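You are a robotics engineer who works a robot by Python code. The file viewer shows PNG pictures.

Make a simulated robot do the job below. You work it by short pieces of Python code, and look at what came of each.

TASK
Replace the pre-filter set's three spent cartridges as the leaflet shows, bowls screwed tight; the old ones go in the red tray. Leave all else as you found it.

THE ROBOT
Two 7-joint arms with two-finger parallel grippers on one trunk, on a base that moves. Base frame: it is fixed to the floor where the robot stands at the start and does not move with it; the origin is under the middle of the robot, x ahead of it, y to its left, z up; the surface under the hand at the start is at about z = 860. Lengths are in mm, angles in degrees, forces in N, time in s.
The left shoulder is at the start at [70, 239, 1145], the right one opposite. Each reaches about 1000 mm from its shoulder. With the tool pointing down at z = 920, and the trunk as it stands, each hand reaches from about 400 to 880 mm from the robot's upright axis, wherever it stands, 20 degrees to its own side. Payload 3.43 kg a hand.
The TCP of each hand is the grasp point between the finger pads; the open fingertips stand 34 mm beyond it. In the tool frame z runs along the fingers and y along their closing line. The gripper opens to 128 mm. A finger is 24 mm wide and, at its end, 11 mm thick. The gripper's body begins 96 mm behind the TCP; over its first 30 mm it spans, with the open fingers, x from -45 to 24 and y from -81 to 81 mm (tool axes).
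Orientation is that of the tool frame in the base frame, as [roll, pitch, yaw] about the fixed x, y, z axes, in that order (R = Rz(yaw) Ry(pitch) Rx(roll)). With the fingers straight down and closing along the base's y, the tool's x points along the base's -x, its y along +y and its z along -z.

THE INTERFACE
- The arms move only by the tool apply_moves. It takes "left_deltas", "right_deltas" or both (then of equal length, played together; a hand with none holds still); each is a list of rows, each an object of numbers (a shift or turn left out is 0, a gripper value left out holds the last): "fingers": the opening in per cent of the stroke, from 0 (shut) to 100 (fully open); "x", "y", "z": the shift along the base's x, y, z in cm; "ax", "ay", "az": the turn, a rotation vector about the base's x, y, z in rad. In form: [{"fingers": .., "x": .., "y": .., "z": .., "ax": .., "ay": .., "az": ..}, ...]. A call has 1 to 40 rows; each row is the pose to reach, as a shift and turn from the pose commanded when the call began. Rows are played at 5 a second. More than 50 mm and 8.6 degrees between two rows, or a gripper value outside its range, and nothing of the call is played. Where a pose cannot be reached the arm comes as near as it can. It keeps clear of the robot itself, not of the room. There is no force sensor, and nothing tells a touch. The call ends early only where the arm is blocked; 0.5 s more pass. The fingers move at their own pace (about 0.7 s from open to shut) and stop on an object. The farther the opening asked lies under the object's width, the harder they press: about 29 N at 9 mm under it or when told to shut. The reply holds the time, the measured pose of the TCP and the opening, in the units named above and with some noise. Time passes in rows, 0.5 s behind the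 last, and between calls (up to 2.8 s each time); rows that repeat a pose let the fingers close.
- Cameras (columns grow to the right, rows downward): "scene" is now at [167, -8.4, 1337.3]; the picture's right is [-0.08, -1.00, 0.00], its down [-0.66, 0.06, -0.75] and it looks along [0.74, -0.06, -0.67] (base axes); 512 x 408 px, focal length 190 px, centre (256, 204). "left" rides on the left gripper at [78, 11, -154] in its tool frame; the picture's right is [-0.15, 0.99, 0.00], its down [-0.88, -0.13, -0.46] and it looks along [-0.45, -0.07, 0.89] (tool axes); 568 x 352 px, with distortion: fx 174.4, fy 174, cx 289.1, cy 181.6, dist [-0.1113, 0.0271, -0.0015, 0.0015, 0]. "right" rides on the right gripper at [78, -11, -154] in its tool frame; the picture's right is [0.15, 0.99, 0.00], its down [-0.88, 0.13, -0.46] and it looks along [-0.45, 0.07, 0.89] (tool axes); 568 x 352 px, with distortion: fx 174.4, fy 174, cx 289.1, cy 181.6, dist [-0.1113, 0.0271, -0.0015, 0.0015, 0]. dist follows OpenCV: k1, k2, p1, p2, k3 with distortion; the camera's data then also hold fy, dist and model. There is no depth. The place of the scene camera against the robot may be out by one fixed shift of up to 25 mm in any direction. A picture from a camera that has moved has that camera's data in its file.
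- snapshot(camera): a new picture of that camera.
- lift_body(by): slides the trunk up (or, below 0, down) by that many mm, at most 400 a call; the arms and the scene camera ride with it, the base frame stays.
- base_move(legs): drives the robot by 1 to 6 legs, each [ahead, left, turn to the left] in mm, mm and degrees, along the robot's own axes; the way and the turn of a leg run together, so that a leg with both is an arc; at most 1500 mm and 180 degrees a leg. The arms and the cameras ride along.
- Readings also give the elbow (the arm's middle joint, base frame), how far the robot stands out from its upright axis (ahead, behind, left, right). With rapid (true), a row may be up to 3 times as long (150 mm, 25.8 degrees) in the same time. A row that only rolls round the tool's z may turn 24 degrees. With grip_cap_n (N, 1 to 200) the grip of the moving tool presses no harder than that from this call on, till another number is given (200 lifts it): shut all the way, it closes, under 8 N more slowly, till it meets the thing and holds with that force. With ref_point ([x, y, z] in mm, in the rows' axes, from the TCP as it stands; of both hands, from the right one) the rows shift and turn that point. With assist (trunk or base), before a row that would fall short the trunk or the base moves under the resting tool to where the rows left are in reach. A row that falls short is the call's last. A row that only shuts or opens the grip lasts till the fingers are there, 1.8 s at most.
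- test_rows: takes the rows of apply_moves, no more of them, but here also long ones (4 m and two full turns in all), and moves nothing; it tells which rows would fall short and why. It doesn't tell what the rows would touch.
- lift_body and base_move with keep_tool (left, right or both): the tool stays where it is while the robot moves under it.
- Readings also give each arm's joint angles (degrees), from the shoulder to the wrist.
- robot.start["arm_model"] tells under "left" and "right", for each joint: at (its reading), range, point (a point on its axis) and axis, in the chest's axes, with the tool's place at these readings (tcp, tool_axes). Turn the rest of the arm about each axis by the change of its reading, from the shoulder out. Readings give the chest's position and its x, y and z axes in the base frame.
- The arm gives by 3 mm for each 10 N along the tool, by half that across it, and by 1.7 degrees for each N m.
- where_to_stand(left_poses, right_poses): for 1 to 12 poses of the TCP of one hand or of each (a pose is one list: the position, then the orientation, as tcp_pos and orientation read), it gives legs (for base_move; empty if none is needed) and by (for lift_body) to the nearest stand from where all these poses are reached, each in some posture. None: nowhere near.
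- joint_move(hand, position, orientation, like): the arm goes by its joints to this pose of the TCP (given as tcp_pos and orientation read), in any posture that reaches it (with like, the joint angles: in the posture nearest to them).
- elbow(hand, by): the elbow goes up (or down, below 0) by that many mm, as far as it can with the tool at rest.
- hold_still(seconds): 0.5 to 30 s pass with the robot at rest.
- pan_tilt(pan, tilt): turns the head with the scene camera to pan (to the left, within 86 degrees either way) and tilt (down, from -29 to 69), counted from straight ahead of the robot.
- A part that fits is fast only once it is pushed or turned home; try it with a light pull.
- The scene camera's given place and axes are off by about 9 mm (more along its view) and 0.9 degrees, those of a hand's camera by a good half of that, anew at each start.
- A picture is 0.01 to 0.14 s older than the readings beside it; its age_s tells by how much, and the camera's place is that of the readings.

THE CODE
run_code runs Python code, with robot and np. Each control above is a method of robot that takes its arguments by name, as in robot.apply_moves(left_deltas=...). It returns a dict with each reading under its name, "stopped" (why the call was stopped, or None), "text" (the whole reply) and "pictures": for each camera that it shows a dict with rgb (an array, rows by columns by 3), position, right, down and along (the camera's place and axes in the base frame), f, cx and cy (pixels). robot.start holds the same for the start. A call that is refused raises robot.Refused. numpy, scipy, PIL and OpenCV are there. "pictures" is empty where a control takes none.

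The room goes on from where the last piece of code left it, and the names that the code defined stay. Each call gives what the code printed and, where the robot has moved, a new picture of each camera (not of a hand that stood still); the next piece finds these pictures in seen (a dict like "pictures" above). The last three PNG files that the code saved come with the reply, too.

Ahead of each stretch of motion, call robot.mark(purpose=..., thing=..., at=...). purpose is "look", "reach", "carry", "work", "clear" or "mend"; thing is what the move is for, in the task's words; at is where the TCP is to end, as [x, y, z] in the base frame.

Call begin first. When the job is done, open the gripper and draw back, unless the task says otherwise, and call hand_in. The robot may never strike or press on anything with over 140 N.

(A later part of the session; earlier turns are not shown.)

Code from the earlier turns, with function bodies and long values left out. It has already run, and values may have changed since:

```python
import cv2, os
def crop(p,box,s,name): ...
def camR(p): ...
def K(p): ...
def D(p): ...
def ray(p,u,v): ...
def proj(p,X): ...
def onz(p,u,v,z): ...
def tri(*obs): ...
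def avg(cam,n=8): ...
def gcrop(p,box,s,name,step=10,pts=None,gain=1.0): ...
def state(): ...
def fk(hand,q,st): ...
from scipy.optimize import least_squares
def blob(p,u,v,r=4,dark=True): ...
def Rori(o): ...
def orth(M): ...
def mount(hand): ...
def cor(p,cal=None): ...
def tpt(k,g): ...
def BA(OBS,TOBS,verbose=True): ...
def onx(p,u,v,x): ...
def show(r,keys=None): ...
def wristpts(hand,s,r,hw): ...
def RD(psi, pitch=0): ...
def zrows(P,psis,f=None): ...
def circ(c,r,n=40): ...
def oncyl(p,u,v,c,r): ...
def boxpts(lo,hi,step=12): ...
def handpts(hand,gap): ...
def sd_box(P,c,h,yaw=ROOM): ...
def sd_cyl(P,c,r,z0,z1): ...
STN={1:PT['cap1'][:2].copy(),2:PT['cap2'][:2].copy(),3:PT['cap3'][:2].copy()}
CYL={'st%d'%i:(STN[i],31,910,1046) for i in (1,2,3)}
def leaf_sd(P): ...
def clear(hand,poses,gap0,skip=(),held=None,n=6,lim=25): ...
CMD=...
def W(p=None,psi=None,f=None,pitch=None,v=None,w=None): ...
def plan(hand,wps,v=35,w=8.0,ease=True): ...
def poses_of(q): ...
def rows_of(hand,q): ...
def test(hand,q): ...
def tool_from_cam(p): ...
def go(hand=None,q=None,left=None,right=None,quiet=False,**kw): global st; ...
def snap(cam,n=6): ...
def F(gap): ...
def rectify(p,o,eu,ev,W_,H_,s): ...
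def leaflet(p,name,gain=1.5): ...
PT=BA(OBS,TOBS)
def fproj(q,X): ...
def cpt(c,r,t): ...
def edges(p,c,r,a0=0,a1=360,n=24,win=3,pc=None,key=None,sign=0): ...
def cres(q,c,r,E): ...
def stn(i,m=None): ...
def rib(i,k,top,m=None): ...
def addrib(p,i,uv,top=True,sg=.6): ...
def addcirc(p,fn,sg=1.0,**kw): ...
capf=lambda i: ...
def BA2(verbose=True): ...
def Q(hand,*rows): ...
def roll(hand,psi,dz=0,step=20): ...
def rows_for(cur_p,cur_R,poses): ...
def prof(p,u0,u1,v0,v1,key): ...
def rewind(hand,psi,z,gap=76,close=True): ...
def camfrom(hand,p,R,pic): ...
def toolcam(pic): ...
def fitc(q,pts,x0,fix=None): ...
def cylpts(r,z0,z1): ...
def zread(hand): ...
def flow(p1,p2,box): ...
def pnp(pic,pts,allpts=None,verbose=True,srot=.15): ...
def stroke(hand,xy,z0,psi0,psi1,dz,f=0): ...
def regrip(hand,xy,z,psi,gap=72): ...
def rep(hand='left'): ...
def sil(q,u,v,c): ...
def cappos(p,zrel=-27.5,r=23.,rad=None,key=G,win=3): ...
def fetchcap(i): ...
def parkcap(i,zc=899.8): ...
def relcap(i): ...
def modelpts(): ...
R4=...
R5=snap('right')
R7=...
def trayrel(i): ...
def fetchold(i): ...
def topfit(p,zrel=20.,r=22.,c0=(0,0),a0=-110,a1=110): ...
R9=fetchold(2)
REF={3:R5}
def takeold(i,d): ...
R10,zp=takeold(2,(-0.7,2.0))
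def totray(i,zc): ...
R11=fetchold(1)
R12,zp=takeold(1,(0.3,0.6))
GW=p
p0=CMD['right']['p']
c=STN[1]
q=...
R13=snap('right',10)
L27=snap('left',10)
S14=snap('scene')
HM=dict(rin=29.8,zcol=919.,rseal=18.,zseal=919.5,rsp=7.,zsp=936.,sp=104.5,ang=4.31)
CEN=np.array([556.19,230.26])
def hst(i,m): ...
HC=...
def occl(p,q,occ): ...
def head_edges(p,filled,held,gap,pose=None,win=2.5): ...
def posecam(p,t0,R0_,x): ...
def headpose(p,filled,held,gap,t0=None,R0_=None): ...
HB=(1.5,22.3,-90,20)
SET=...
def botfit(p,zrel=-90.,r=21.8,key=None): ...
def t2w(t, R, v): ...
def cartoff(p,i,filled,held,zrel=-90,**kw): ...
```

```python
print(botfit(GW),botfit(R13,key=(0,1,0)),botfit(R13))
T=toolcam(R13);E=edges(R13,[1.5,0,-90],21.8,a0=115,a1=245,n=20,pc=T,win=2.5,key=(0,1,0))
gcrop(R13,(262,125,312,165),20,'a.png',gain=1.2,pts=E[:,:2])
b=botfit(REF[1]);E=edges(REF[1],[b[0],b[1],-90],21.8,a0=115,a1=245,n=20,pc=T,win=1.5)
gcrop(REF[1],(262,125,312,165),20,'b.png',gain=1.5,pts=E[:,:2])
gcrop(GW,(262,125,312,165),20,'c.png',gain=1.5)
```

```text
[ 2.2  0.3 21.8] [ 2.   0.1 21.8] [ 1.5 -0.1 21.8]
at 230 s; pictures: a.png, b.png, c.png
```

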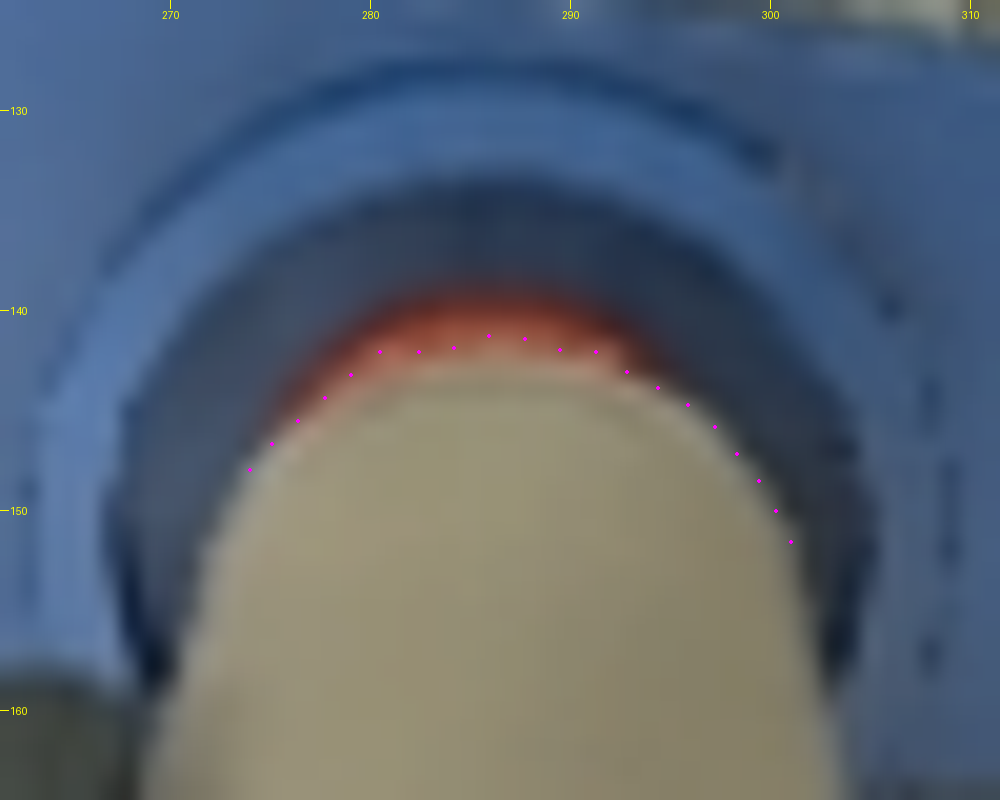

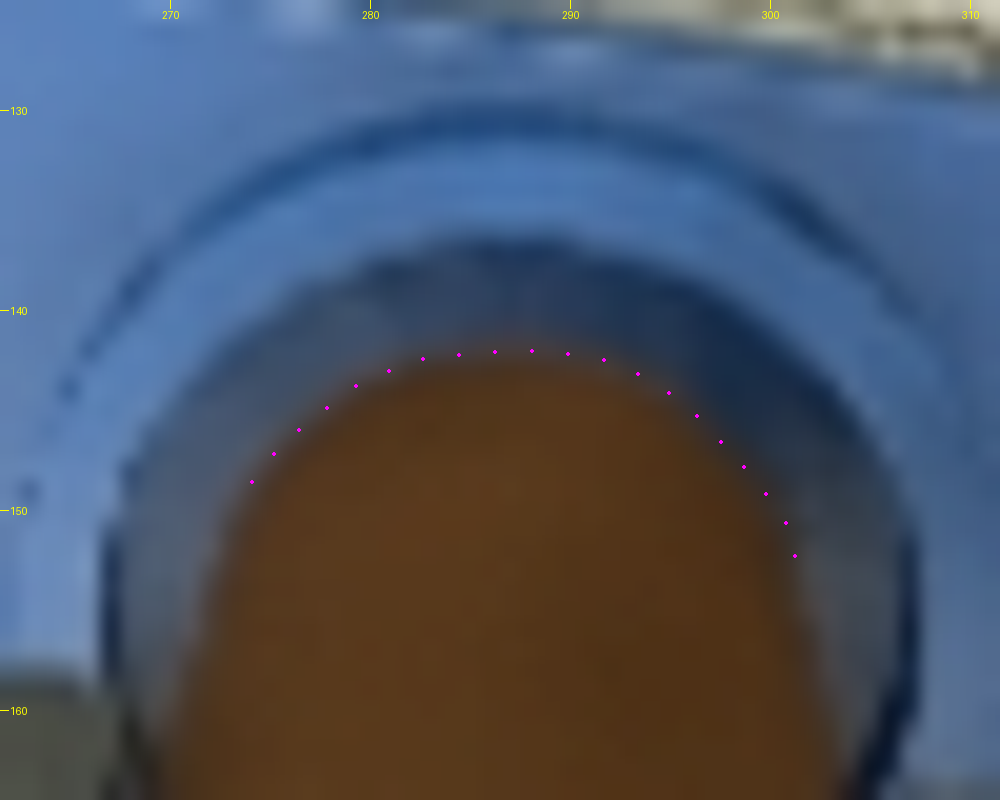

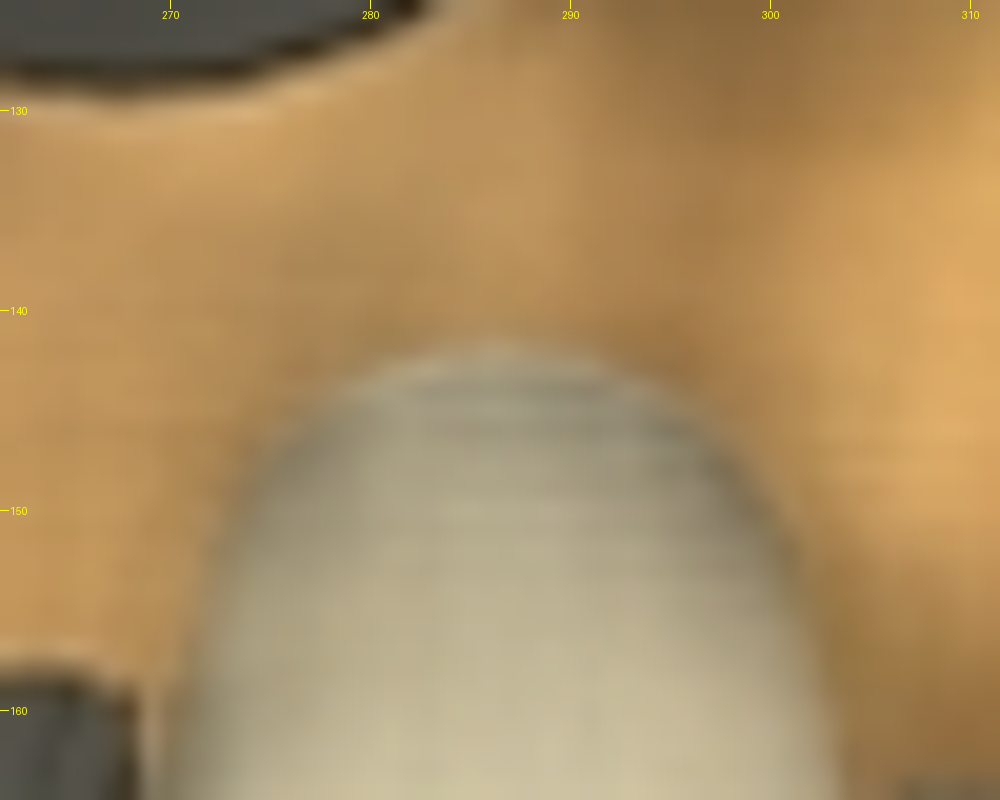

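```python
def align(i,filled,b,zrel=-90,n=8):
    p=snap('right',n);t,R=headpose(p,filled,HB,44);B=t2w(t,R,[b[0],b[1],zrel]);e=B[:2]-hst(i,HM)-[0.8,0]
    print('hand',t,'tilt',np.round(np.degrees(R[:2,2]),2).tolist(),'err',e.round(2).tolist(),'bottom z',B[2].round(1),'top',topfit(p,zrel+110)[0]);return e,B[2],p
bW=(2.2,0.3)
r=go('right',Q('right',dict(p=CMD['right']['p']+[1.2,-1.4,-4]),dict(dz=-3)))
e,zb,p=align(1,(),bW)
```

```text
right t 230.9 cmd [ 549.5  333.1 1029. ] 4.4 err [ 1.5  0.1 -0.3] [-0.11, 0.09, -0.3] camerr None gap 43.2 q [79.1, 3.5, -85.0, 90.9, -101.0, 94.4, -97.6] elbow [492.8, 0.8, 1246.3]
hand [ 549.1  333.4 1026.7] tilt [-0.31, -0.36] err [1.72, -1.16] bottom z 936.7 top [1.63, 0.16, 22.16]
at 231 s; pictures: scene, right
```

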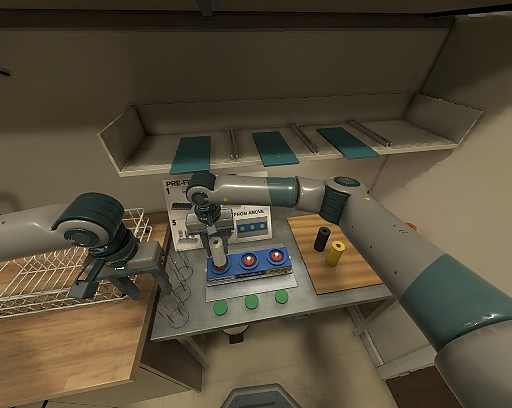

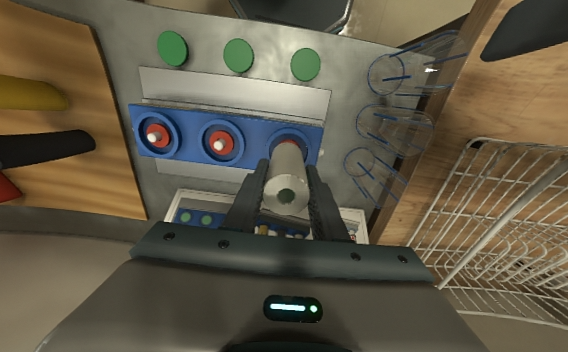

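```python
r=go('right',Q('right',dict(p=CMD['right']['p']+[-1.5,1.0,-1.5])))
e,zb,p=align(1,(),bW)
```

```text
right t 231.5 cmd [ 548.   334.1 1027.5] 4.4 err [ 0.4  0.  -0.5] [-0.1, -0.01, -0.3] camerr None gap 43.2 q [79.0, 3.4, -85.2, 91.1, -101.1, 94.3, -97.3] elbow [491.0, 0.2, 1247.2]
hand [ 547.3  334.5 1025.8] tilt [-0.28, -0.3] err [-0.02, 0.03] bottom z 935.8 top [1.65, 0.18, 22.17]
at 231 s; pictures: scene
```

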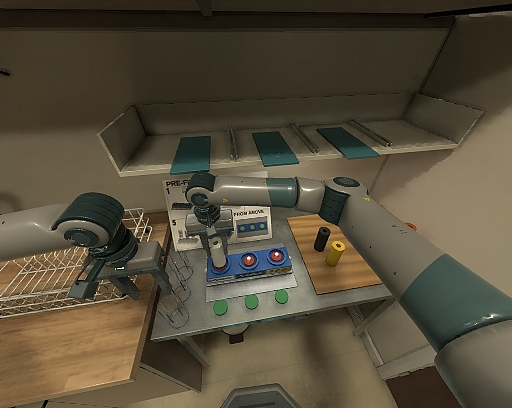

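```python
r=go('right',Q('right',dict(dz=-2),dict(dz=-2.5),dict(dz=-3)))
e,zb,p=align(1,(),bW)
if zb<930:
    robot.mark(purpose='work',thing='press the white cartridge home',at=[548,334,1009])
    r=go('right',Q('right',dict(dz=-4),dict(dz=-4),dict(dz=-3),dict(dz=-2)))
    e,zb,p=align(1,(),bW)
gcrop(p,(230,110,350,230),8,'a.png',gain=1.2)
```

```text
right t 232.4 cmd [ 548.   334.1 1020. ] 4.4 err [-2.1 -0.2 -0.1] [0.0, 0.0, -0.3] camerr None gap 43.2 q [78.4, 3.6, -85.6, 91.1, -101.7, 93.7, -97.4] elbow [493.4, -2.0, 1239.4]
hand [ 546.6  334.1 1018.3] tilt [-0.24, -0.16] err [-0.65, -0.11] bottom z 928.3 top [2.14, -0.0, 22.53]
right t 233.4 cmd [ 548.   334.1 1007. ] 4.4 err [-0.1 -0.6  2. ] [0.21, -0.08, -0.3] camerr None gap 43.2 q [77.6, 3.8, -86.2, 90.9, -102.6, 92.8, -97.7] elbow [487.9, -3.2, 1235.2]
hand [ 546.8  333.6 1007.6] tilt [-0.13, -0.0] err [-0.27, -0.36] bottom z 917.6 top [1.53, 0.27, 22.05]
at 233 s; pictures: scene, right, a.png
```

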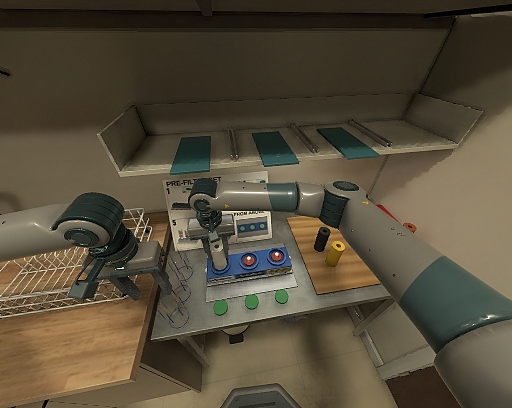

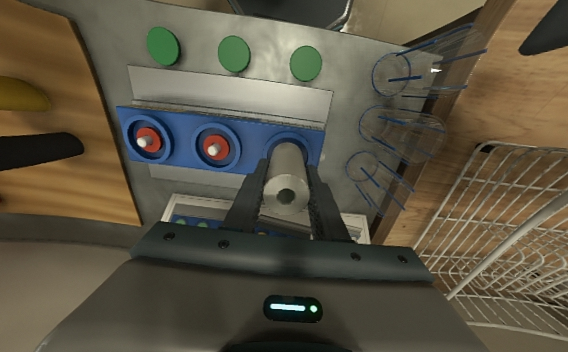

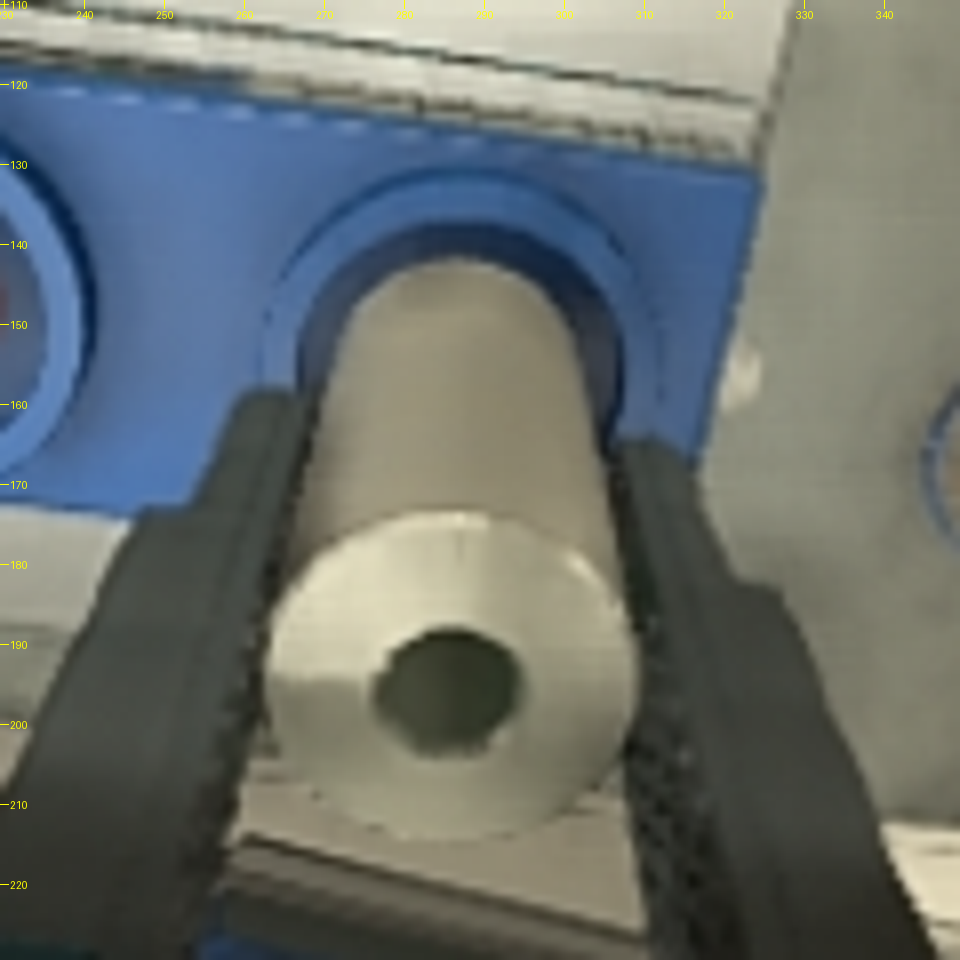

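```python
r=go('right',Q('right',dict(dz=-2),dict(dz=-2)))
e,zb,p1=align(1,(),bW)
r=go('right',Q('right',dict(z=1008),dict(z=1011)))
e,zb,p2=align(1,(),bW)
print(flow(p1,p2,(262,168,310,218)))
```

```text
right t 234.0 cmd [ 548.   334.1 1003. ] 4.4 err [ 0.1 -0.3  6. ] [-0.01, 0.1, -0.3] camerr None gap 43.2 q [77.6, 3.5, -86.2, 90.4, -102.5, 92.9, -97.9] elbow [489.2, -0.5, 1237.0]
hand [ 546.8  333.9 1007.8] tilt [-0.21, -0.15] err [-0.35, -0.35] bottom z 917.8 top [1.49, 0.35, 22.05]
right t 235.2 cmd [ 548.   334.1 1011. ] 4.4 err [-0.1 -0.3  1.8] [-0.01, 0.1, -0.3] camerr None gap 43.2 q [78.0, 3.6, -86.1, 90.8, -102.2, 93.1, -97.6] elbow [492.6, -2.5, 1238.1]
hand [ 547.1  333.8 1010.9] tilt [-0.24, -0.16] err [-0.14, -0.41] bottom z 920.9 top [1.54, 0.22, 22.1]
[0.09000000357627869, -0.1599999964237213]
at 235 s; pictures: scene, right
```

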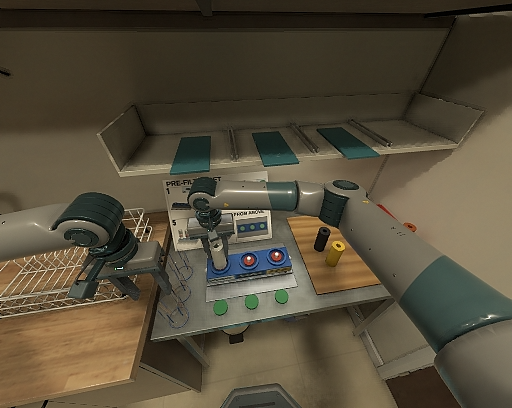

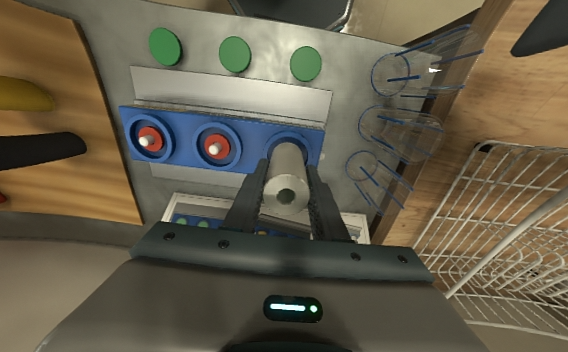

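```python
robot.mark(purpose='work',thing='press the white cartridge home again',at=[548,334,1008])
r=go('right',Q('right',dict(z=1019),dict(z=1029)))
e,zb,p=align(1,(),bW)
if np.abs(e).max()>0.9:
    r=go('right',Q('right',dict(p=CMD['right']['p']-[e[0]*.8,e[1]*.8,1.5])));e,zb,p=align(1,(),bW)
if np.abs(e).max()<=0.9:
    r=go('right',Q('right',dict(z=1024),dict(z=1019),dict(z=1012),dict(z=1006)))
    e,zb,p=align(1,(),bW)
    if zb<920:
        r=go('right',Q('right',dict(z=1002),dict(z=998.5)));e,zb,p1=align(1,(),bW)
        r=go('right',Q('right',dict(z=1004),dict(z=1007.5)));e,zb,p2=align(1,(),bW)
        r=go('right',Q('right',dict(z=1009)));e,zb,p3=align(1,(),bW)
```

```text
right t 236.1 cmd [ 548.   334.1 1029. ] 4.4 err [3.  1.2 0.9] [-0.11, 0.09, -0.3] camerr None gap 43.2 q [79.3, 3.4, -85.2, 90.8, -100.9, 94.2, -97.6] elbow [492.3, -2.3, 1247.9]
hand [ 549.3  334.6 1027.8] tilt [-0.27, -0.36] err [2.02, 0.02] bottom z 937.8 top [1.63, 0.09, 22.15]
right t 236.6 cmd [ 546.4  334.1 1027.5] 4.4 err [ 1.2  0.3 -0.6] [-0.11, 0.09, -0.3] camerr None gap 43.2 q [79.2, 3.4, -85.4, 91.1, -101.0, 94.1, -97.3] elbow [492.6, -0.9, 1248.0]
hand [ 547.3  334.4 1025.9] tilt [-0.21, -0.31] err [0.13, -0.04] bottom z 935.9 top [1.64, 0.16, 22.15]
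right t 237.6 cmd [ 546.4  334.1 1006. ] 4.4 err [1.2 0.8 3. ] [-0.01, 0.1, -0.3] camerr None gap 43.2 q [77.8, 3.5, -86.5, 90.7, -102.4, 92.8, -97.5] elbow [490.4, -0.4, 1236.9]
hand [ 546.3  334.8 1007.5] tilt [-0.15, -0.3] err [-0.83, 0.38] bottom z 917.5 top [1.63, 0.17, 22.12]
right t 238.2 cmd [546.4 334.1 998.5] 4.4 err [ 1.   0.6 10.5] [0.21, -0.18, -0.3] camerr None gap 43.2 q [77.7, 3.5, -86.5, 90.6, -102.5, 92.7, -97.6] elbow [491.1, -0.8, 1239.3]
hand [ 545.9  334.5 1007.6] tilt [0.08, -0.12] err [-0.81, 0.38] bottom z 917.6 top [1.53, 0.27, 22.03]
right t 238.9 cmd [ 546.4  334.1 1007.5] 4.4 err [1.2 0.7 1.5] [0.11, -0.09, -0.3] camerr None gap 43.2 q [77.9, 3.5, -86.5, 90.8, -102.4, 92.7, -97.4] elbow [491.4, -2.5, 1239.2]
hand [ 546.1  334.6 1007.6] tilt [-0.01, -0.17] err [-0.8, 0.37] bottom z 917.6 top [1.54, 0.27, 22.08]
right t 239.2 cmd [ 546.4  334.1 1009. ] 4.4 err [0.9 0.5 0.1] [0.21, -0.18, -0.3] camerr None gap 43.2 q [77.9, 3.7, -86.5, 91.2, -102.5, 92.7, -97.2] elbow [491.4, -2.5, 1239.2]
hand [ 546.   334.2 1007.7] tilt [0.13, -0.12] err [-0.68, 0.03] bottom z 917.7 top [1.64, 0.15, 22.17]
at 239 s; pictures: scene
```

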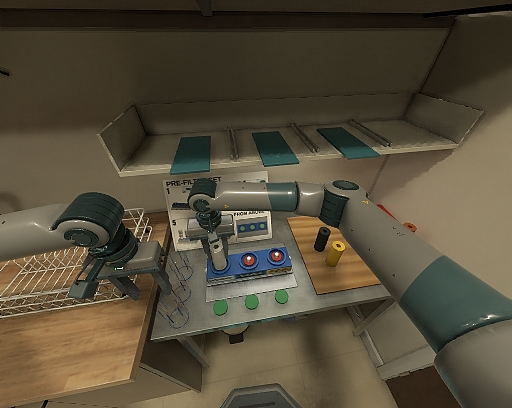

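```python
r=go('right',Q('right',dict(z=1010.3)));e,zb,p4=align(1,(),bW)
print(flow(p3,p4,(125,110,250,180)),flow(p3,p4,(262,168,310,218)))
```

```text
right t 239.9 cmd [ 546.4  334.1 1010.3] 4.4 err [ 0.2 -0.3 -0.6] [0.12, -0.29, -0.3] camerr None gap 43.2 q [78.0, 3.6, -86.5, 91.2, -102.4, 92.8, -97.1] elbow [489.7, -2.1, 1241.5]
hand [ 545.9  334.4 1009.2] tilt [0.13, -0.19] err [-0.75, 0.16] bottom z 919.2 top [1.56, 0.17, 22.1]
[0.5699999928474426, -0.2199999988079071] [0.03999999910593033, -0.09000000357627869]
at 240 s; pictures: scene
```

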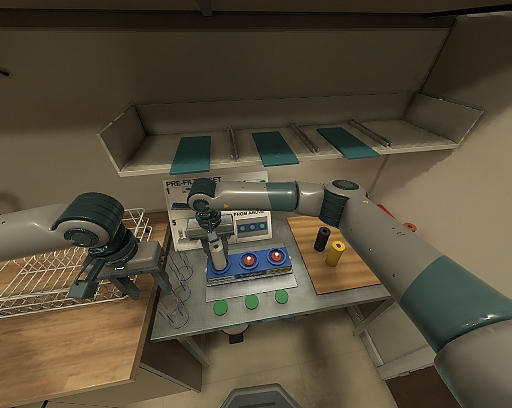

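```python
r=go('right',Q('right',dict(p=[547.0,334.1,1006.5])))
robot.mark(purpose='clear',thing='white cartridge',at=[495,334,1015])
r=go('right',Q('right',dict(f=F(70))))
p=snap('right');t,R=headpose(p,(1,),None,70);tp=topfit(p,21.7);print(t,tp,t2w(t,R,[tp[1][0],tp[1][1],21.7])[:2]-hst(1,HM))
CYL['st1']=(STN[1],22,910,1030)
qg=cor(GW)
def toptri(q,p,c,z=975.5):
    c=np.r_[c[:2],z]
    for win in (6,3,2):
        E=edges(p,c,7.9,n=18,pc=q,win=win);s=least_squares(lambda x:cres(q,[x[0],x[1],z],x[2],E),[c[0],c[1],7.9],loss='soft_l1',f_scale=.3);c=np.r_[s.x[:2],z]
    return s.x
print(toptri(qg,GW,PT['blk']),toptri(qg,GW,PT['yel']),PT['blk'],PT['yel'])
cb=np.array([622.8,-71.5]);dirb=np.array([np.cos(np.radians(-35)),np.sin(np.radians(-35))])
qB=plan('right',[W([505,331,1012],v=22),W([478,280,1015],0),W([490,100,1000],-20),W([*(cb-95*dirb),966],-33,F(72),v=32),W([*(cb-48*dirb),957],-35,v=20),W([*cb,956],v=14)],v=42)
print(len(qB),clear('right',poses_of(qB),70),test('right',qB))
```

```text
right t 240.4 cmd [ 547.   334.1 1006.5] 4.4 err [ 1.3 -0.1  2.1] [0.21, -0.08, -0.3] camerr None gap 43.2 q [77.9, 3.7, -86.5, 91.0, -102.4, 92.6, -97.5] elbow [489.9, -2.5, 1239.5]
right t 241.0 cmd [ 547.   334.1 1006.5] 4.4 err [-0.2 -0.2 -1.2] [0.1, 0.01, -0.4] camerr None gap 70.2 q [77.7, 3.6, -86.6, 90.8, -102.4, 92.5, -97.6] elbow [490.5, -2.0, 1236.8]
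[ 546.5  334.  1005.4] [[2.05, 0.31, 22.03], [2.22, 0.2, 8.32]] [0.5 0. ]
[622.2 -70.6   7.8] [550.3 -94.8   7.7] [623.1 -70.8 976.6] [550.4 -94.8 977. ]
19 {('finger', 'st1'): (12.6, 0), ('finger', 'yel'): (-14.6, 14), ('finger', 'blk'): (13.3, 18)} every row is in reach
at 241 s; pictures: scene, right
```

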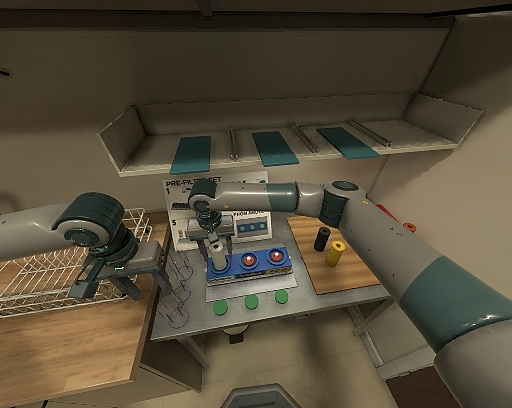

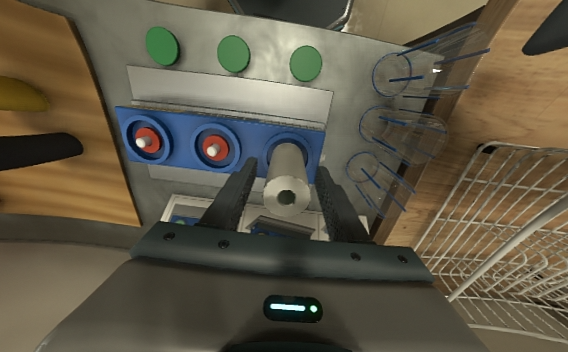

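```python
cy=np.array([550.3,-95.2])
robot.mark(purpose='reach',thing='yellow cartridge',at=[550,-95,956])
q=plan('right',[W([503,331,1012],v=20),W([490,280,1022],v=28),W([520,30,1040]),W([cy[0]-2,cy[1]+8,1028],v=32),W([*cy,1000],v=16),W([*cy,956.5],v=18)],v=42)
print(len(q),clear('right',poses_of(q),70))
tt=test('right',q);print(tt)
if 'every' in tt:
    r=go('right',q);p=snap('right');print(tool_from_cam(p)[0],topfit(p),botfit(p))
    gcrop(p,(230,110,350,230),8,'a.png',gain=1.1,pts=fproj(toolcam(p),np.vstack([circ([0,0,20],21.8),circ([0,0,-90],21.8)])))
```

```text
20 {('finger', 'st1'): (12.5, 0), ('finger', 'yel'): (12.2, 15)}
every row is in reach
right t 246.0 cmd [550.3 -95.2 956.5] 4.4 err [-1.6 -1.1  0. ] [-0.01, 0.1, -0.2] camerr None gap 70.2 q [70.3, 56.1, -84.3, 109.3, -104.1, 83.6, -130.7] elbow [321.9, -347.4, 1238.5]
[550.5 -96.2 955. ] [[1.78, 1.1, 22.04], [1.82, 0.93, 8.18]] [ 2.5  1.4 21.8]
at 246 s; pictures: scene, right, a.png
```

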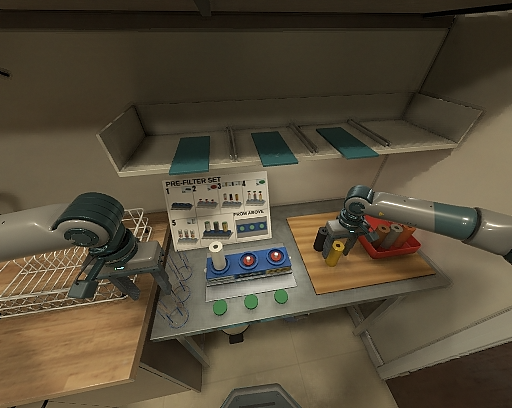

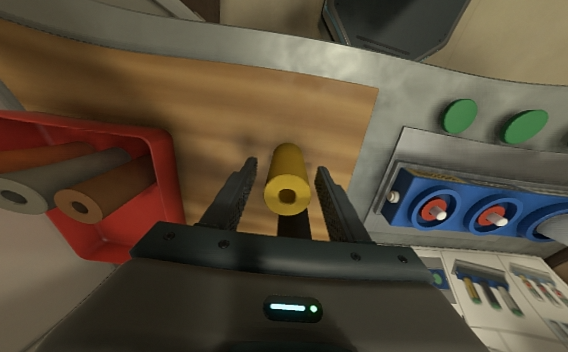

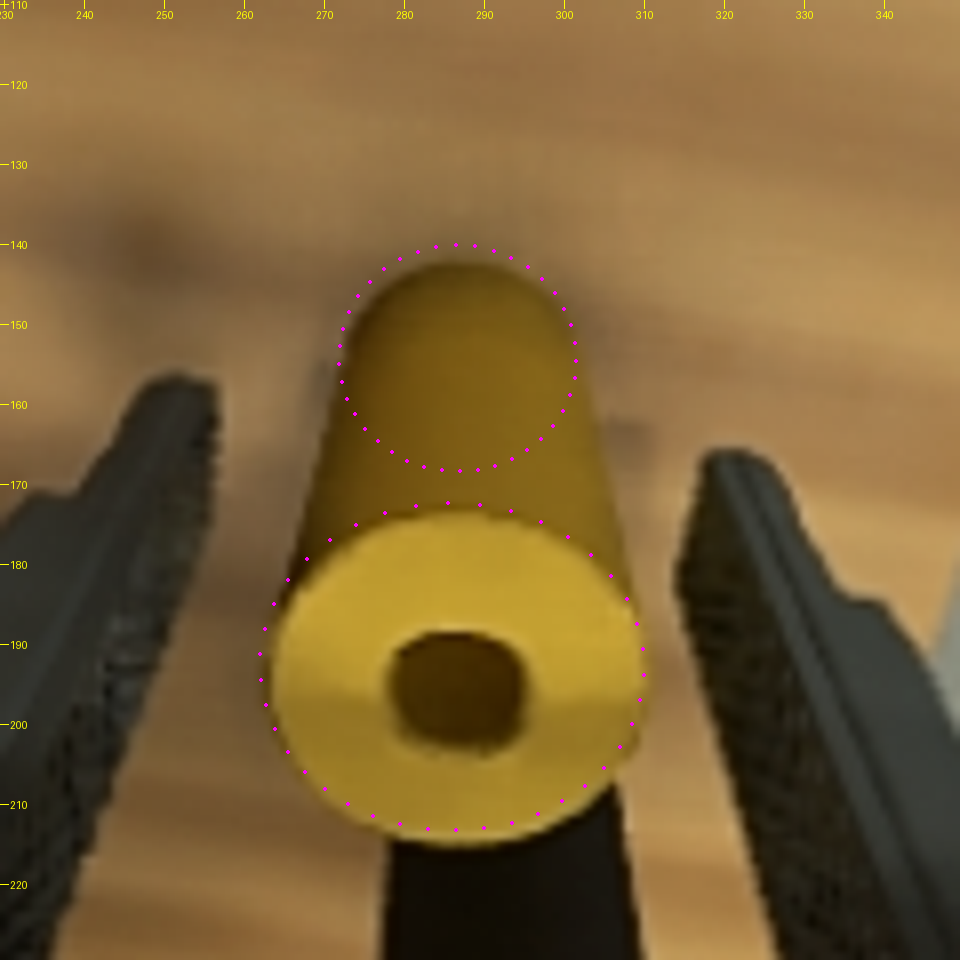

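```python
r=go('right',Q('right',dict(p=CMD['right']['p']+[0,0.9,0],f=F(54)),dict(f=0)))
p=snap('right');bY=botfit(p);print(topfit(p),bY);CYL.pop('yel')
robot.mark(purpose='carry',thing='yellow cartridge (onto the right seat)',at=[563,126,1008])
p0=CMD['right']['p'];c=hst(3,HM)-[bY[0]-0.8-0.6,bY[1]]
q=plan('right',[W([p0[0]-2,p0[1]+4,995],v=22),W([542,-20,1046]),W([555,100,1050]),W([*c,1044],v=16),W([*c,1029],v=7)],v=38)
print(len(q),clear('right',[(a,b,F(44)) for a,b,_ in poses_of(q)],44,held=cylpts(22,-20,90)))
tt=test('right',q);print(tt)
if 'every' in tt:
    r=go('right',q);e,zb,p=align(3,(1,),bY)
    gcrop(p,(250,105,450,215),6.5,'a.png',gain=1.1,pts=np.vstack([E[:,:2] for _,_,E in p['_fit'][2]]))
```

```text
right t 247.5 cmd [550.3 -94.3 956.5] 4.4 err [-0.5  0.1 -1. ] [0.08, 0.21, -0.2] camerr None gap 42.3 q [70.3, 55.8, -84.2, 109.2, -103.9, 83.7, -130.6] elbow [321.2, -345.7, 1237.6]
[[1.41, 0.06, 22.22], [1.96, 0.3, 8.63]] [ 1.9  0.1 21.8]
13 {('held', 'table'): (20.6, 0), ('wrist', 'teal2'): (7.7, 10), ('held', 'st3'): (13.6, 12)}
every row is in reach
right t 251.3 cmd [ 563.6  126.  1029. ] 4.4 err [-1.8 -1.   0.8] [-0.01, 0.2, -0.2] camerr None gap 42.3 q [78.4, 30.2, -83.8, 107.7, -99.4, 93.4, -107.5] elbow [448.2, -196.9, 1254.8]
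hand [ 562.3  126.2 1027.8] tilt [-0.38, -0.14] err [-1.36, 0.12] bottom z 937.8 top [1.4, 0.32, 22.1]
at 251 s; pictures: scene, right, a.png
```

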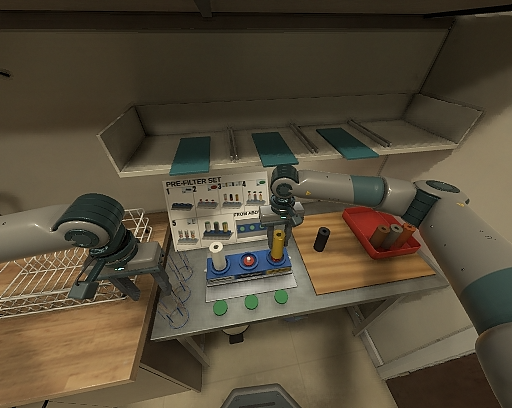

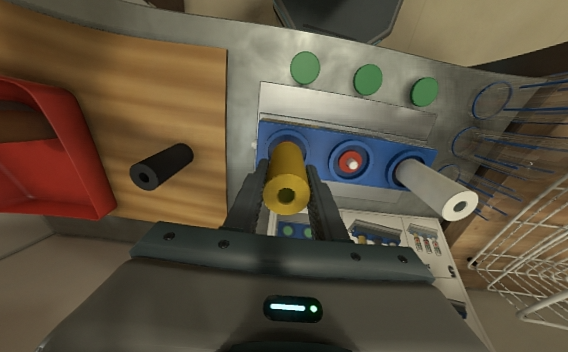

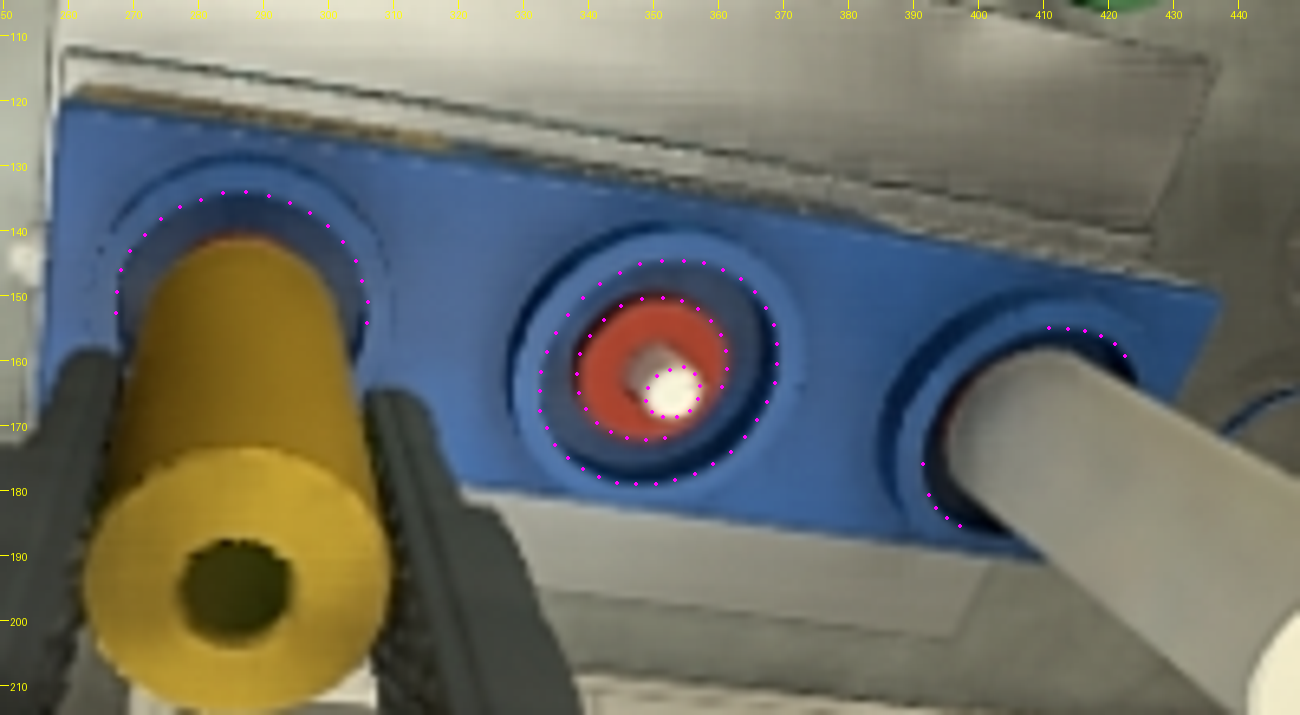

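```python
def insert(i,filled,b,e,name):
    if np.abs(e).max()>0.7:
        go('right',Q('right',dict(p=CMD['right']['p']-[e[0]*.8,e[1]*.8,1.5])));e,zb,p=align(i,filled,b)
        if np.abs(e).max()>0.95: print('not aligned');return e,None
    go('right',Q('right',dict(dz=-2),dict(dz=-2.5),dict(dz=-3.5)));e,zb,p=align(i,filled,b)
    if zb>931.5: print('blocked?');return e,None
    robot.mark(purpose='work',thing='press the '+name+' cartridge home',at=[*hst(i,HM).round().tolist(),1008])
    go('right',Q('right',dict(z=1014),dict(z=1008),dict(z=1004)));e,zb,p=align(i,filled,b)
    return e,p
e,p=insert(3,(1,),bY,e,'yellow')
if p is not None: gcrop(p,(230,110,350,230),8,'a.png',gain=1.2)
```

```text
right t 251.9 cmd [ 564.7  125.9 1027.5] 4.4 err [-1.6  0.8  1.5] [-0.01, 0.2, -0.2] camerr None gap 42.3 q [78.4, 30.1, -83.8, 107.3, -99.5, 93.3, -107.7] elbow [448.9, -193.1, 1253.7]
hand [ 563.6  126.4 1026.5] tilt [-0.35, -0.16] err [-0.02, 0.37] bottom z 936.5 top [1.42, 0.39, 22.09]
right t 252.8 cmd [ 564.7  125.9 1019.5] 4.4 err [-0.  -0.2  0.3] [-0.01, 0.2, -0.2] camerr None gap 42.3 q [77.7, 30.1, -84.2, 107.1, -100.3, 92.8, -107.9] elbow [451.5, -194.7, 1250.4]
hand [ 564.1  126.  1018.2] tilt [-0.35, -0.07] err [0.52, 0.04] bottom z 928.2 top [1.44, 0.44, 22.03]
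right t 253.8 cmd [ 564.7  125.9 1004. ] 4.4 err [-0.2 -1.3  4.3] [0.09, 0.11, -0.2] camerr None gap 42.3 q [76.7, 30.0, -84.8, 106.6, -101.5, 91.8, -108.3] elbow [449.6, -191.8, 1240.7]
hand [ 564.1  126.5 1006.8] tilt [-0.3, -0.08] err [0.61, 0.58] bottom z 916.8 top [1.86, 0.49, 22.38]
at 254 s; pictures: scene, right, a.png
```

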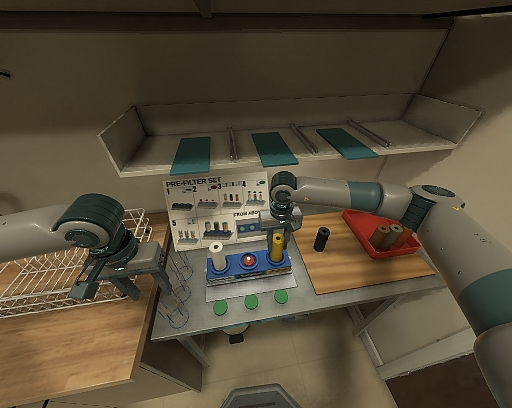

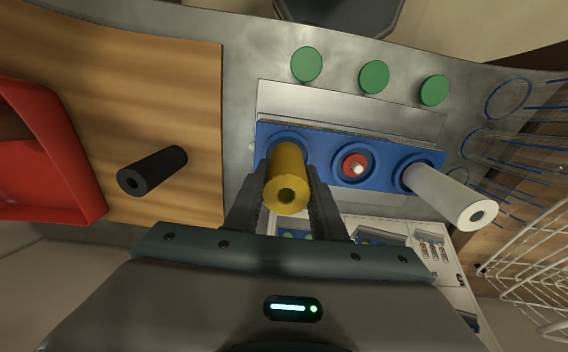

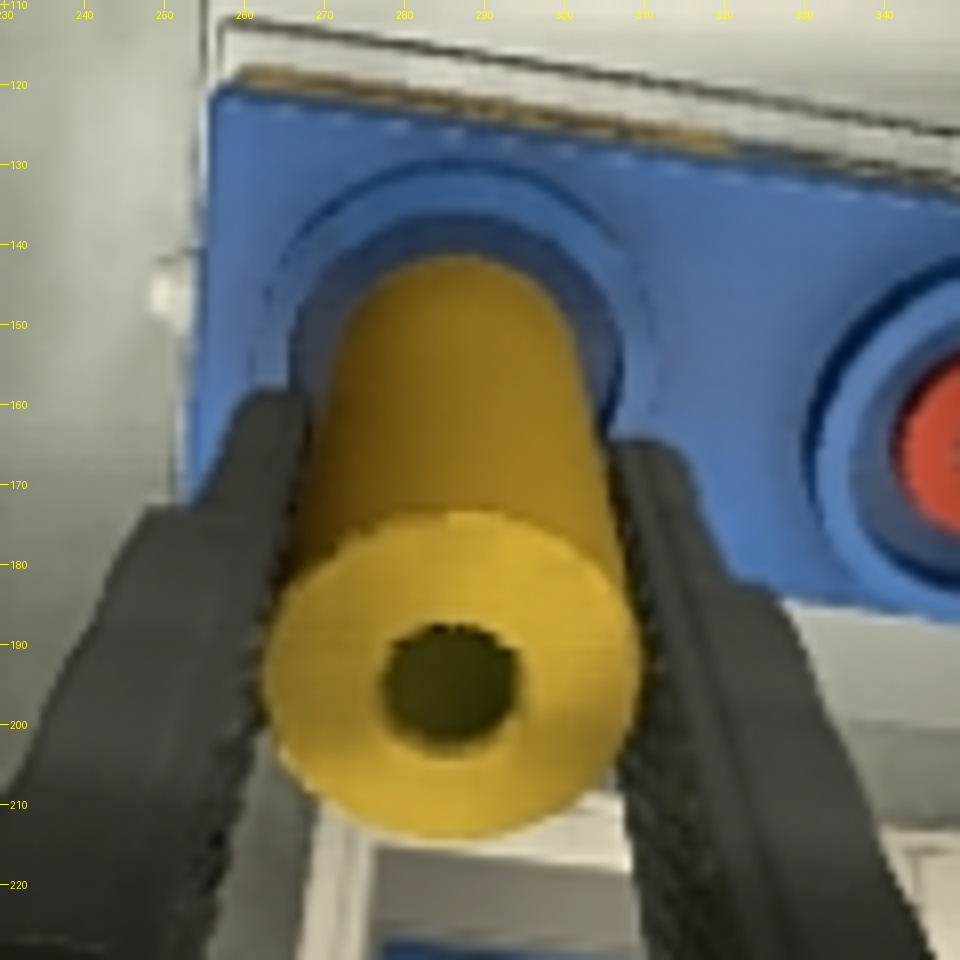

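```python
robot.mark(purpose='clear',thing='yellow cartridge',at=[515,123,1012])
r=go('right',Q('right',dict(z=1007.3),dict(f=F(70))))
p=snap('right');t,R=headpose(p,(1,3),None,70);tp=topfit(p,21.7);print(t,tp,t2w(t,R,[tp[1][0],tp[1][1],21.7])[:2]-hst(3,HM))
CYL['st3']=(STN[3],22,910,1030)
robot.mark(purpose='reach',thing='black cartridge',at=[622,-71,956])
cb=np.array([622.4,-70.8])
q=plan('right',[W([518,122,1011],v=20),W([505,60,1005],v=28),W([520,-55,972],v=32),W([570,-74,958],v=22),W([*cb,956.3],v=15)],v=42)
print(len(q),clear('right',poses_of(q),70))
tt=test('right',q);print(tt)
if 'every' in tt:
    r=go('right',q);p=snap('right');print(tool_from_cam(p)[0],topfit(p),botfit(p))
    gcrop(p,(230,110,350,230),8,'a.png',gain=1.5,pts=fproj(toolcam(p),np.vstack([circ([0,0,20],21.8),circ([0,0,-90],21.8)])))
```

```text
right t 254.7 cmd [ 564.7  125.9 1007.3] 4.4 err [-0.2 -1.4  1.1] [0.08, 0.21, -0.2] camerr None gap 70.3 q [76.8, 30.0, -84.7, 106.7, -101.4, 91.9, -108.2] elbow [449.6, -191.8, 1240.7]
[ 564.2  126.5 1007. ] [[0.87, 0.52, 22.29], [-0.07, -0.19, 7.89]] [0.1 0.3]
16 {('finger', 'st3'): (12.4, 0), ('wrist', 'teal2'): (25.0, 0), ('finger', 'blk'): (12.2, 14)}
every row is in reach
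right t 259.2 cmd [622.4 -70.8 956.3] 4.4 err [-0.1  1.1 -0.1] [0.08, 0.21, -0.2] camerr None gap 70.3 q [73.3, 47.0, -85.3, 95.3, -102.1, 83.6, -135.6] elbow [371.2, -298.3, 1237.6]
[621.7 -68.8 953. ] [[2.25, -1.84, 22.25], [2.59, -1.79, 8.27]] [ 3.1 -1.8 21.8]
at 259 s; pictures: scene, right, a.png
```

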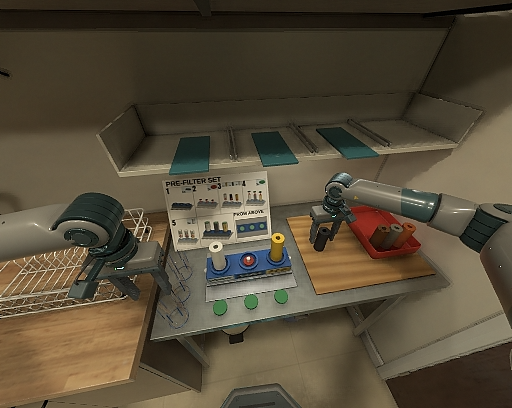

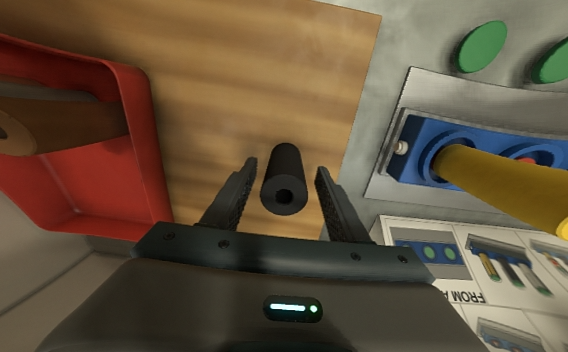

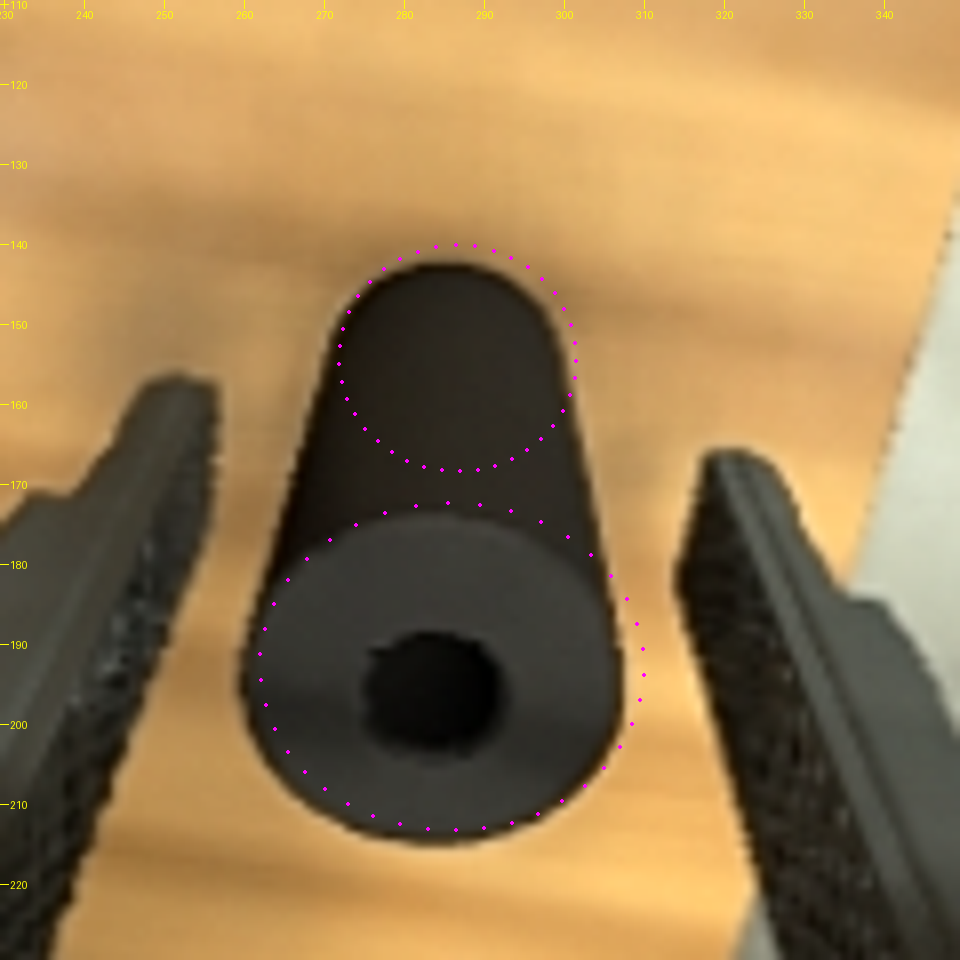

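```python
r=go('right',Q('right',dict(p=CMD['right']['p']+[0.3,-1.7,0],f=F(54)),dict(f=0)))
p=snap('right');bB=botfit(p);print(topfit(p),bB);CYL.pop('blk')
robot.mark(purpose='carry',thing='black cartridge (onto the middle seat)',at=[555,230,1008])
p0=CMD['right']['p'];c=hst(2,HM)-[bB[0]-0.8-1.0,bB[1]]
q=plan('right',[W([p0[0]-2,p0[1],964],v=6),W([560,-72,969],v=26),W([500,-30,1015],v=32),W([482,120,1048]),W([495,215,1049],v=32),W([540,c[1]-1,1046],v=22),W([*c,1042],v=12),W([*c,1029],v=6)],v=40)
print(len(q),clear('right',[(a,b,F(44)) for a,b,_ in poses_of(q)],44,held=cylpts(22,-20,90)))
tt=test('right',q);print(tt)
if 'every' in tt:
    r=go('right',q);e,zb,p=align(2,(1,3),bB)
    gcrop(p,(185,105,395,215),6.2,'a.png',gain=1.2,pts=np.vstack([E[:,:2] for _,_,E in p['_fit'][2]]))
```

```text
right t 260.2 cmd [622.7 -72.5 956.3] 4.4 err [-1.   0.9 -1.3] [-0.03, 0.4, -0.1] camerr None gap 42.8 q [73.3, 47.1, -85.3, 95.1, -101.9, 83.7, -136.0] elbow [371.7, -300.9, 1239.4]
[[1.8, 0.08, 22.2], [2.53, -0.0, 8.67]] [ 3.  -0.  21.8]
20 {('wrist', 'shelf'): (21.8, 1), ('held', 'table'): (13.1, 0), ('held', 'st2'): (12.8, 19)}
every row is in reach
right t 265.1 cmd [ 554.9  230.3 1029. ] 4.4 err [-0.7  1.1  0.5] [-0.03, 0.4, -0.1] camerr None gap 42.8 q [79.3, 16.8, -85.2, 101.5, -99.6, 93.6, -100.3] elbow [482.0, -101.8, 1252.8]
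hand [ 553.2  231.5 1027.6] tilt [-0.58, -0.05] err [-1.67, 1.38] bottom z 937.5 top [1.91, 0.07, 22.12]
at 265 s; pictures: scene, right, a.png
```

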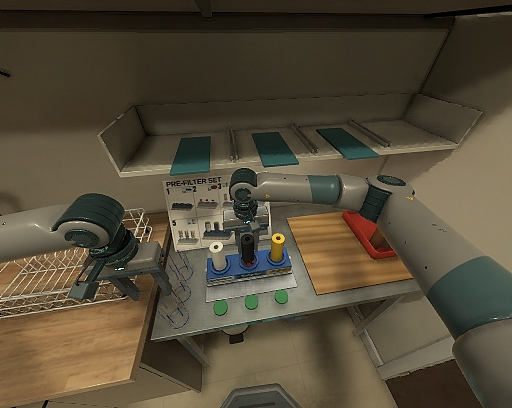

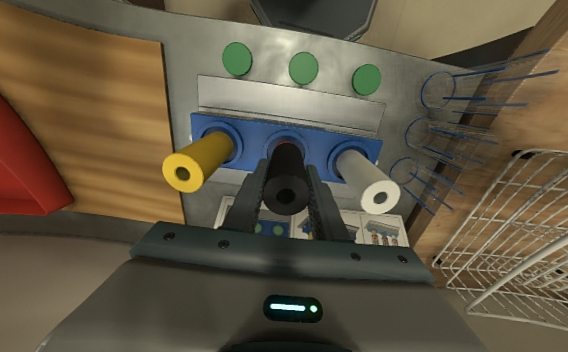

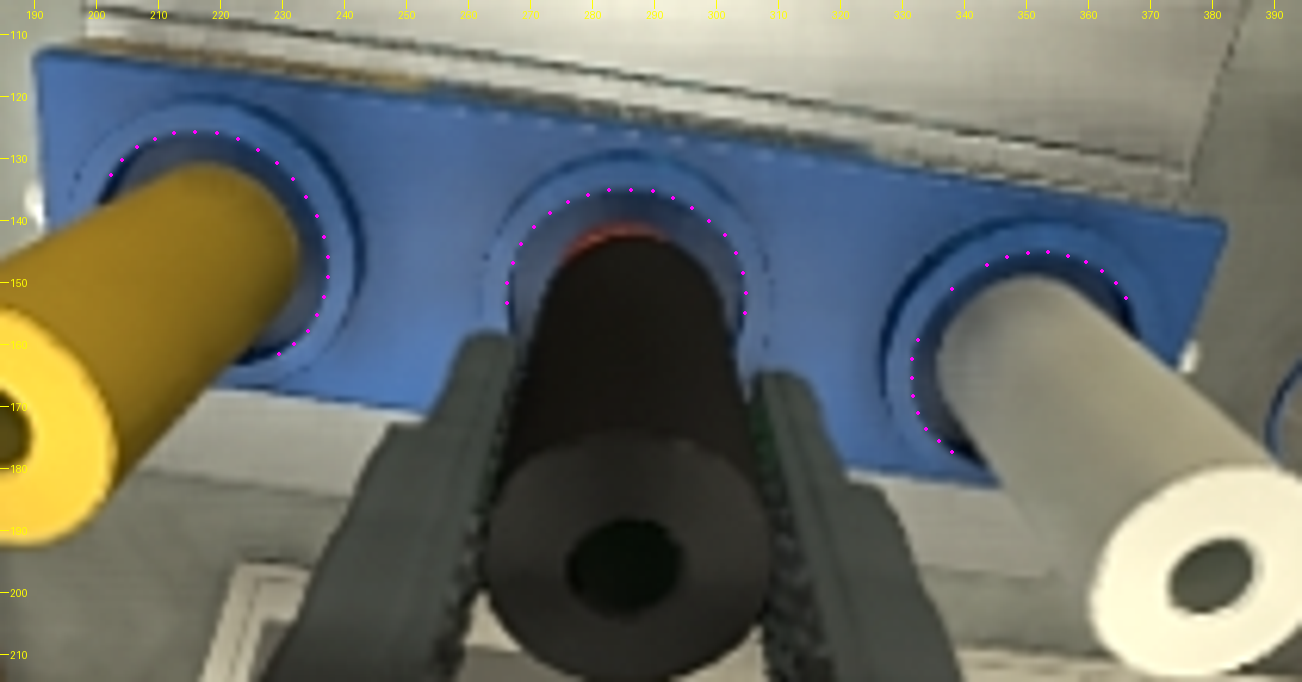

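```python
import inspect
robot.mark(purpose='carry',thing='black cartridge onto the middle spigot',at=[556,229,1019])
e,p=insert(2,(1,3),bB,e,'black')
if p is not None: gcrop(p,(180,60,400,260),4,'a.png',gain=1.2)
s=snap('scene',3);gcrop(s,(150,100,370,260),4,'b.png')
```

```text
right t 265.8 cmd [ 556.3  229.2 1027.5] 4.4 err [-1.8  0.6 -0.2] [-0.03, 0.4, -0.2] camerr None gap 42.8 q [79.2, 17.0, -85.3, 101.3, -99.7, 93.5, -100.7] elbow [483.1, -102.0, 1251.1]
hand [ 555.1  229.6 1026. ] tilt [-0.54, -0.07] err [0.31, -0.54] bottom z 936.0 top [1.9, 0.09, 22.12]
right t 267.0 cmd [ 556.3  229.2 1019.5] 4.4 err [0.1 0.4 0.2] [-0.01, 0.1, -0.1] camerr None gap 42.8 q [78.5, 17.2, -85.7, 101.4, -100.7, 92.8, -100.8] elbow [482.4, -104.3, 1244.9]
hand [ 555.   229.3 1017.8] tilt [-0.2, 0.04] err [0.74, -0.64] bottom z 927.8 top [1.9, 0.06, 22.11]
right t 267.9 cmd [ 556.3  229.2 1004. ] 4.4 err [-0.1  0.8  4.2] [-0.11, 0.09, -0.1] camerr None gap 42.8 q [77.7, 17.0, -86.4, 100.7, -101.6, 92.0, -101.2] elbow [478.7, -101.0, 1241.4]
hand [ 555.7  229.8 1006.3] tilt [-0.36, -0.06] err [1.23, -0.33] bottom z 916.3 top [1.88, 0.07, 22.09]
at 268 s; pictures: scene, right, a.png, b.png
```

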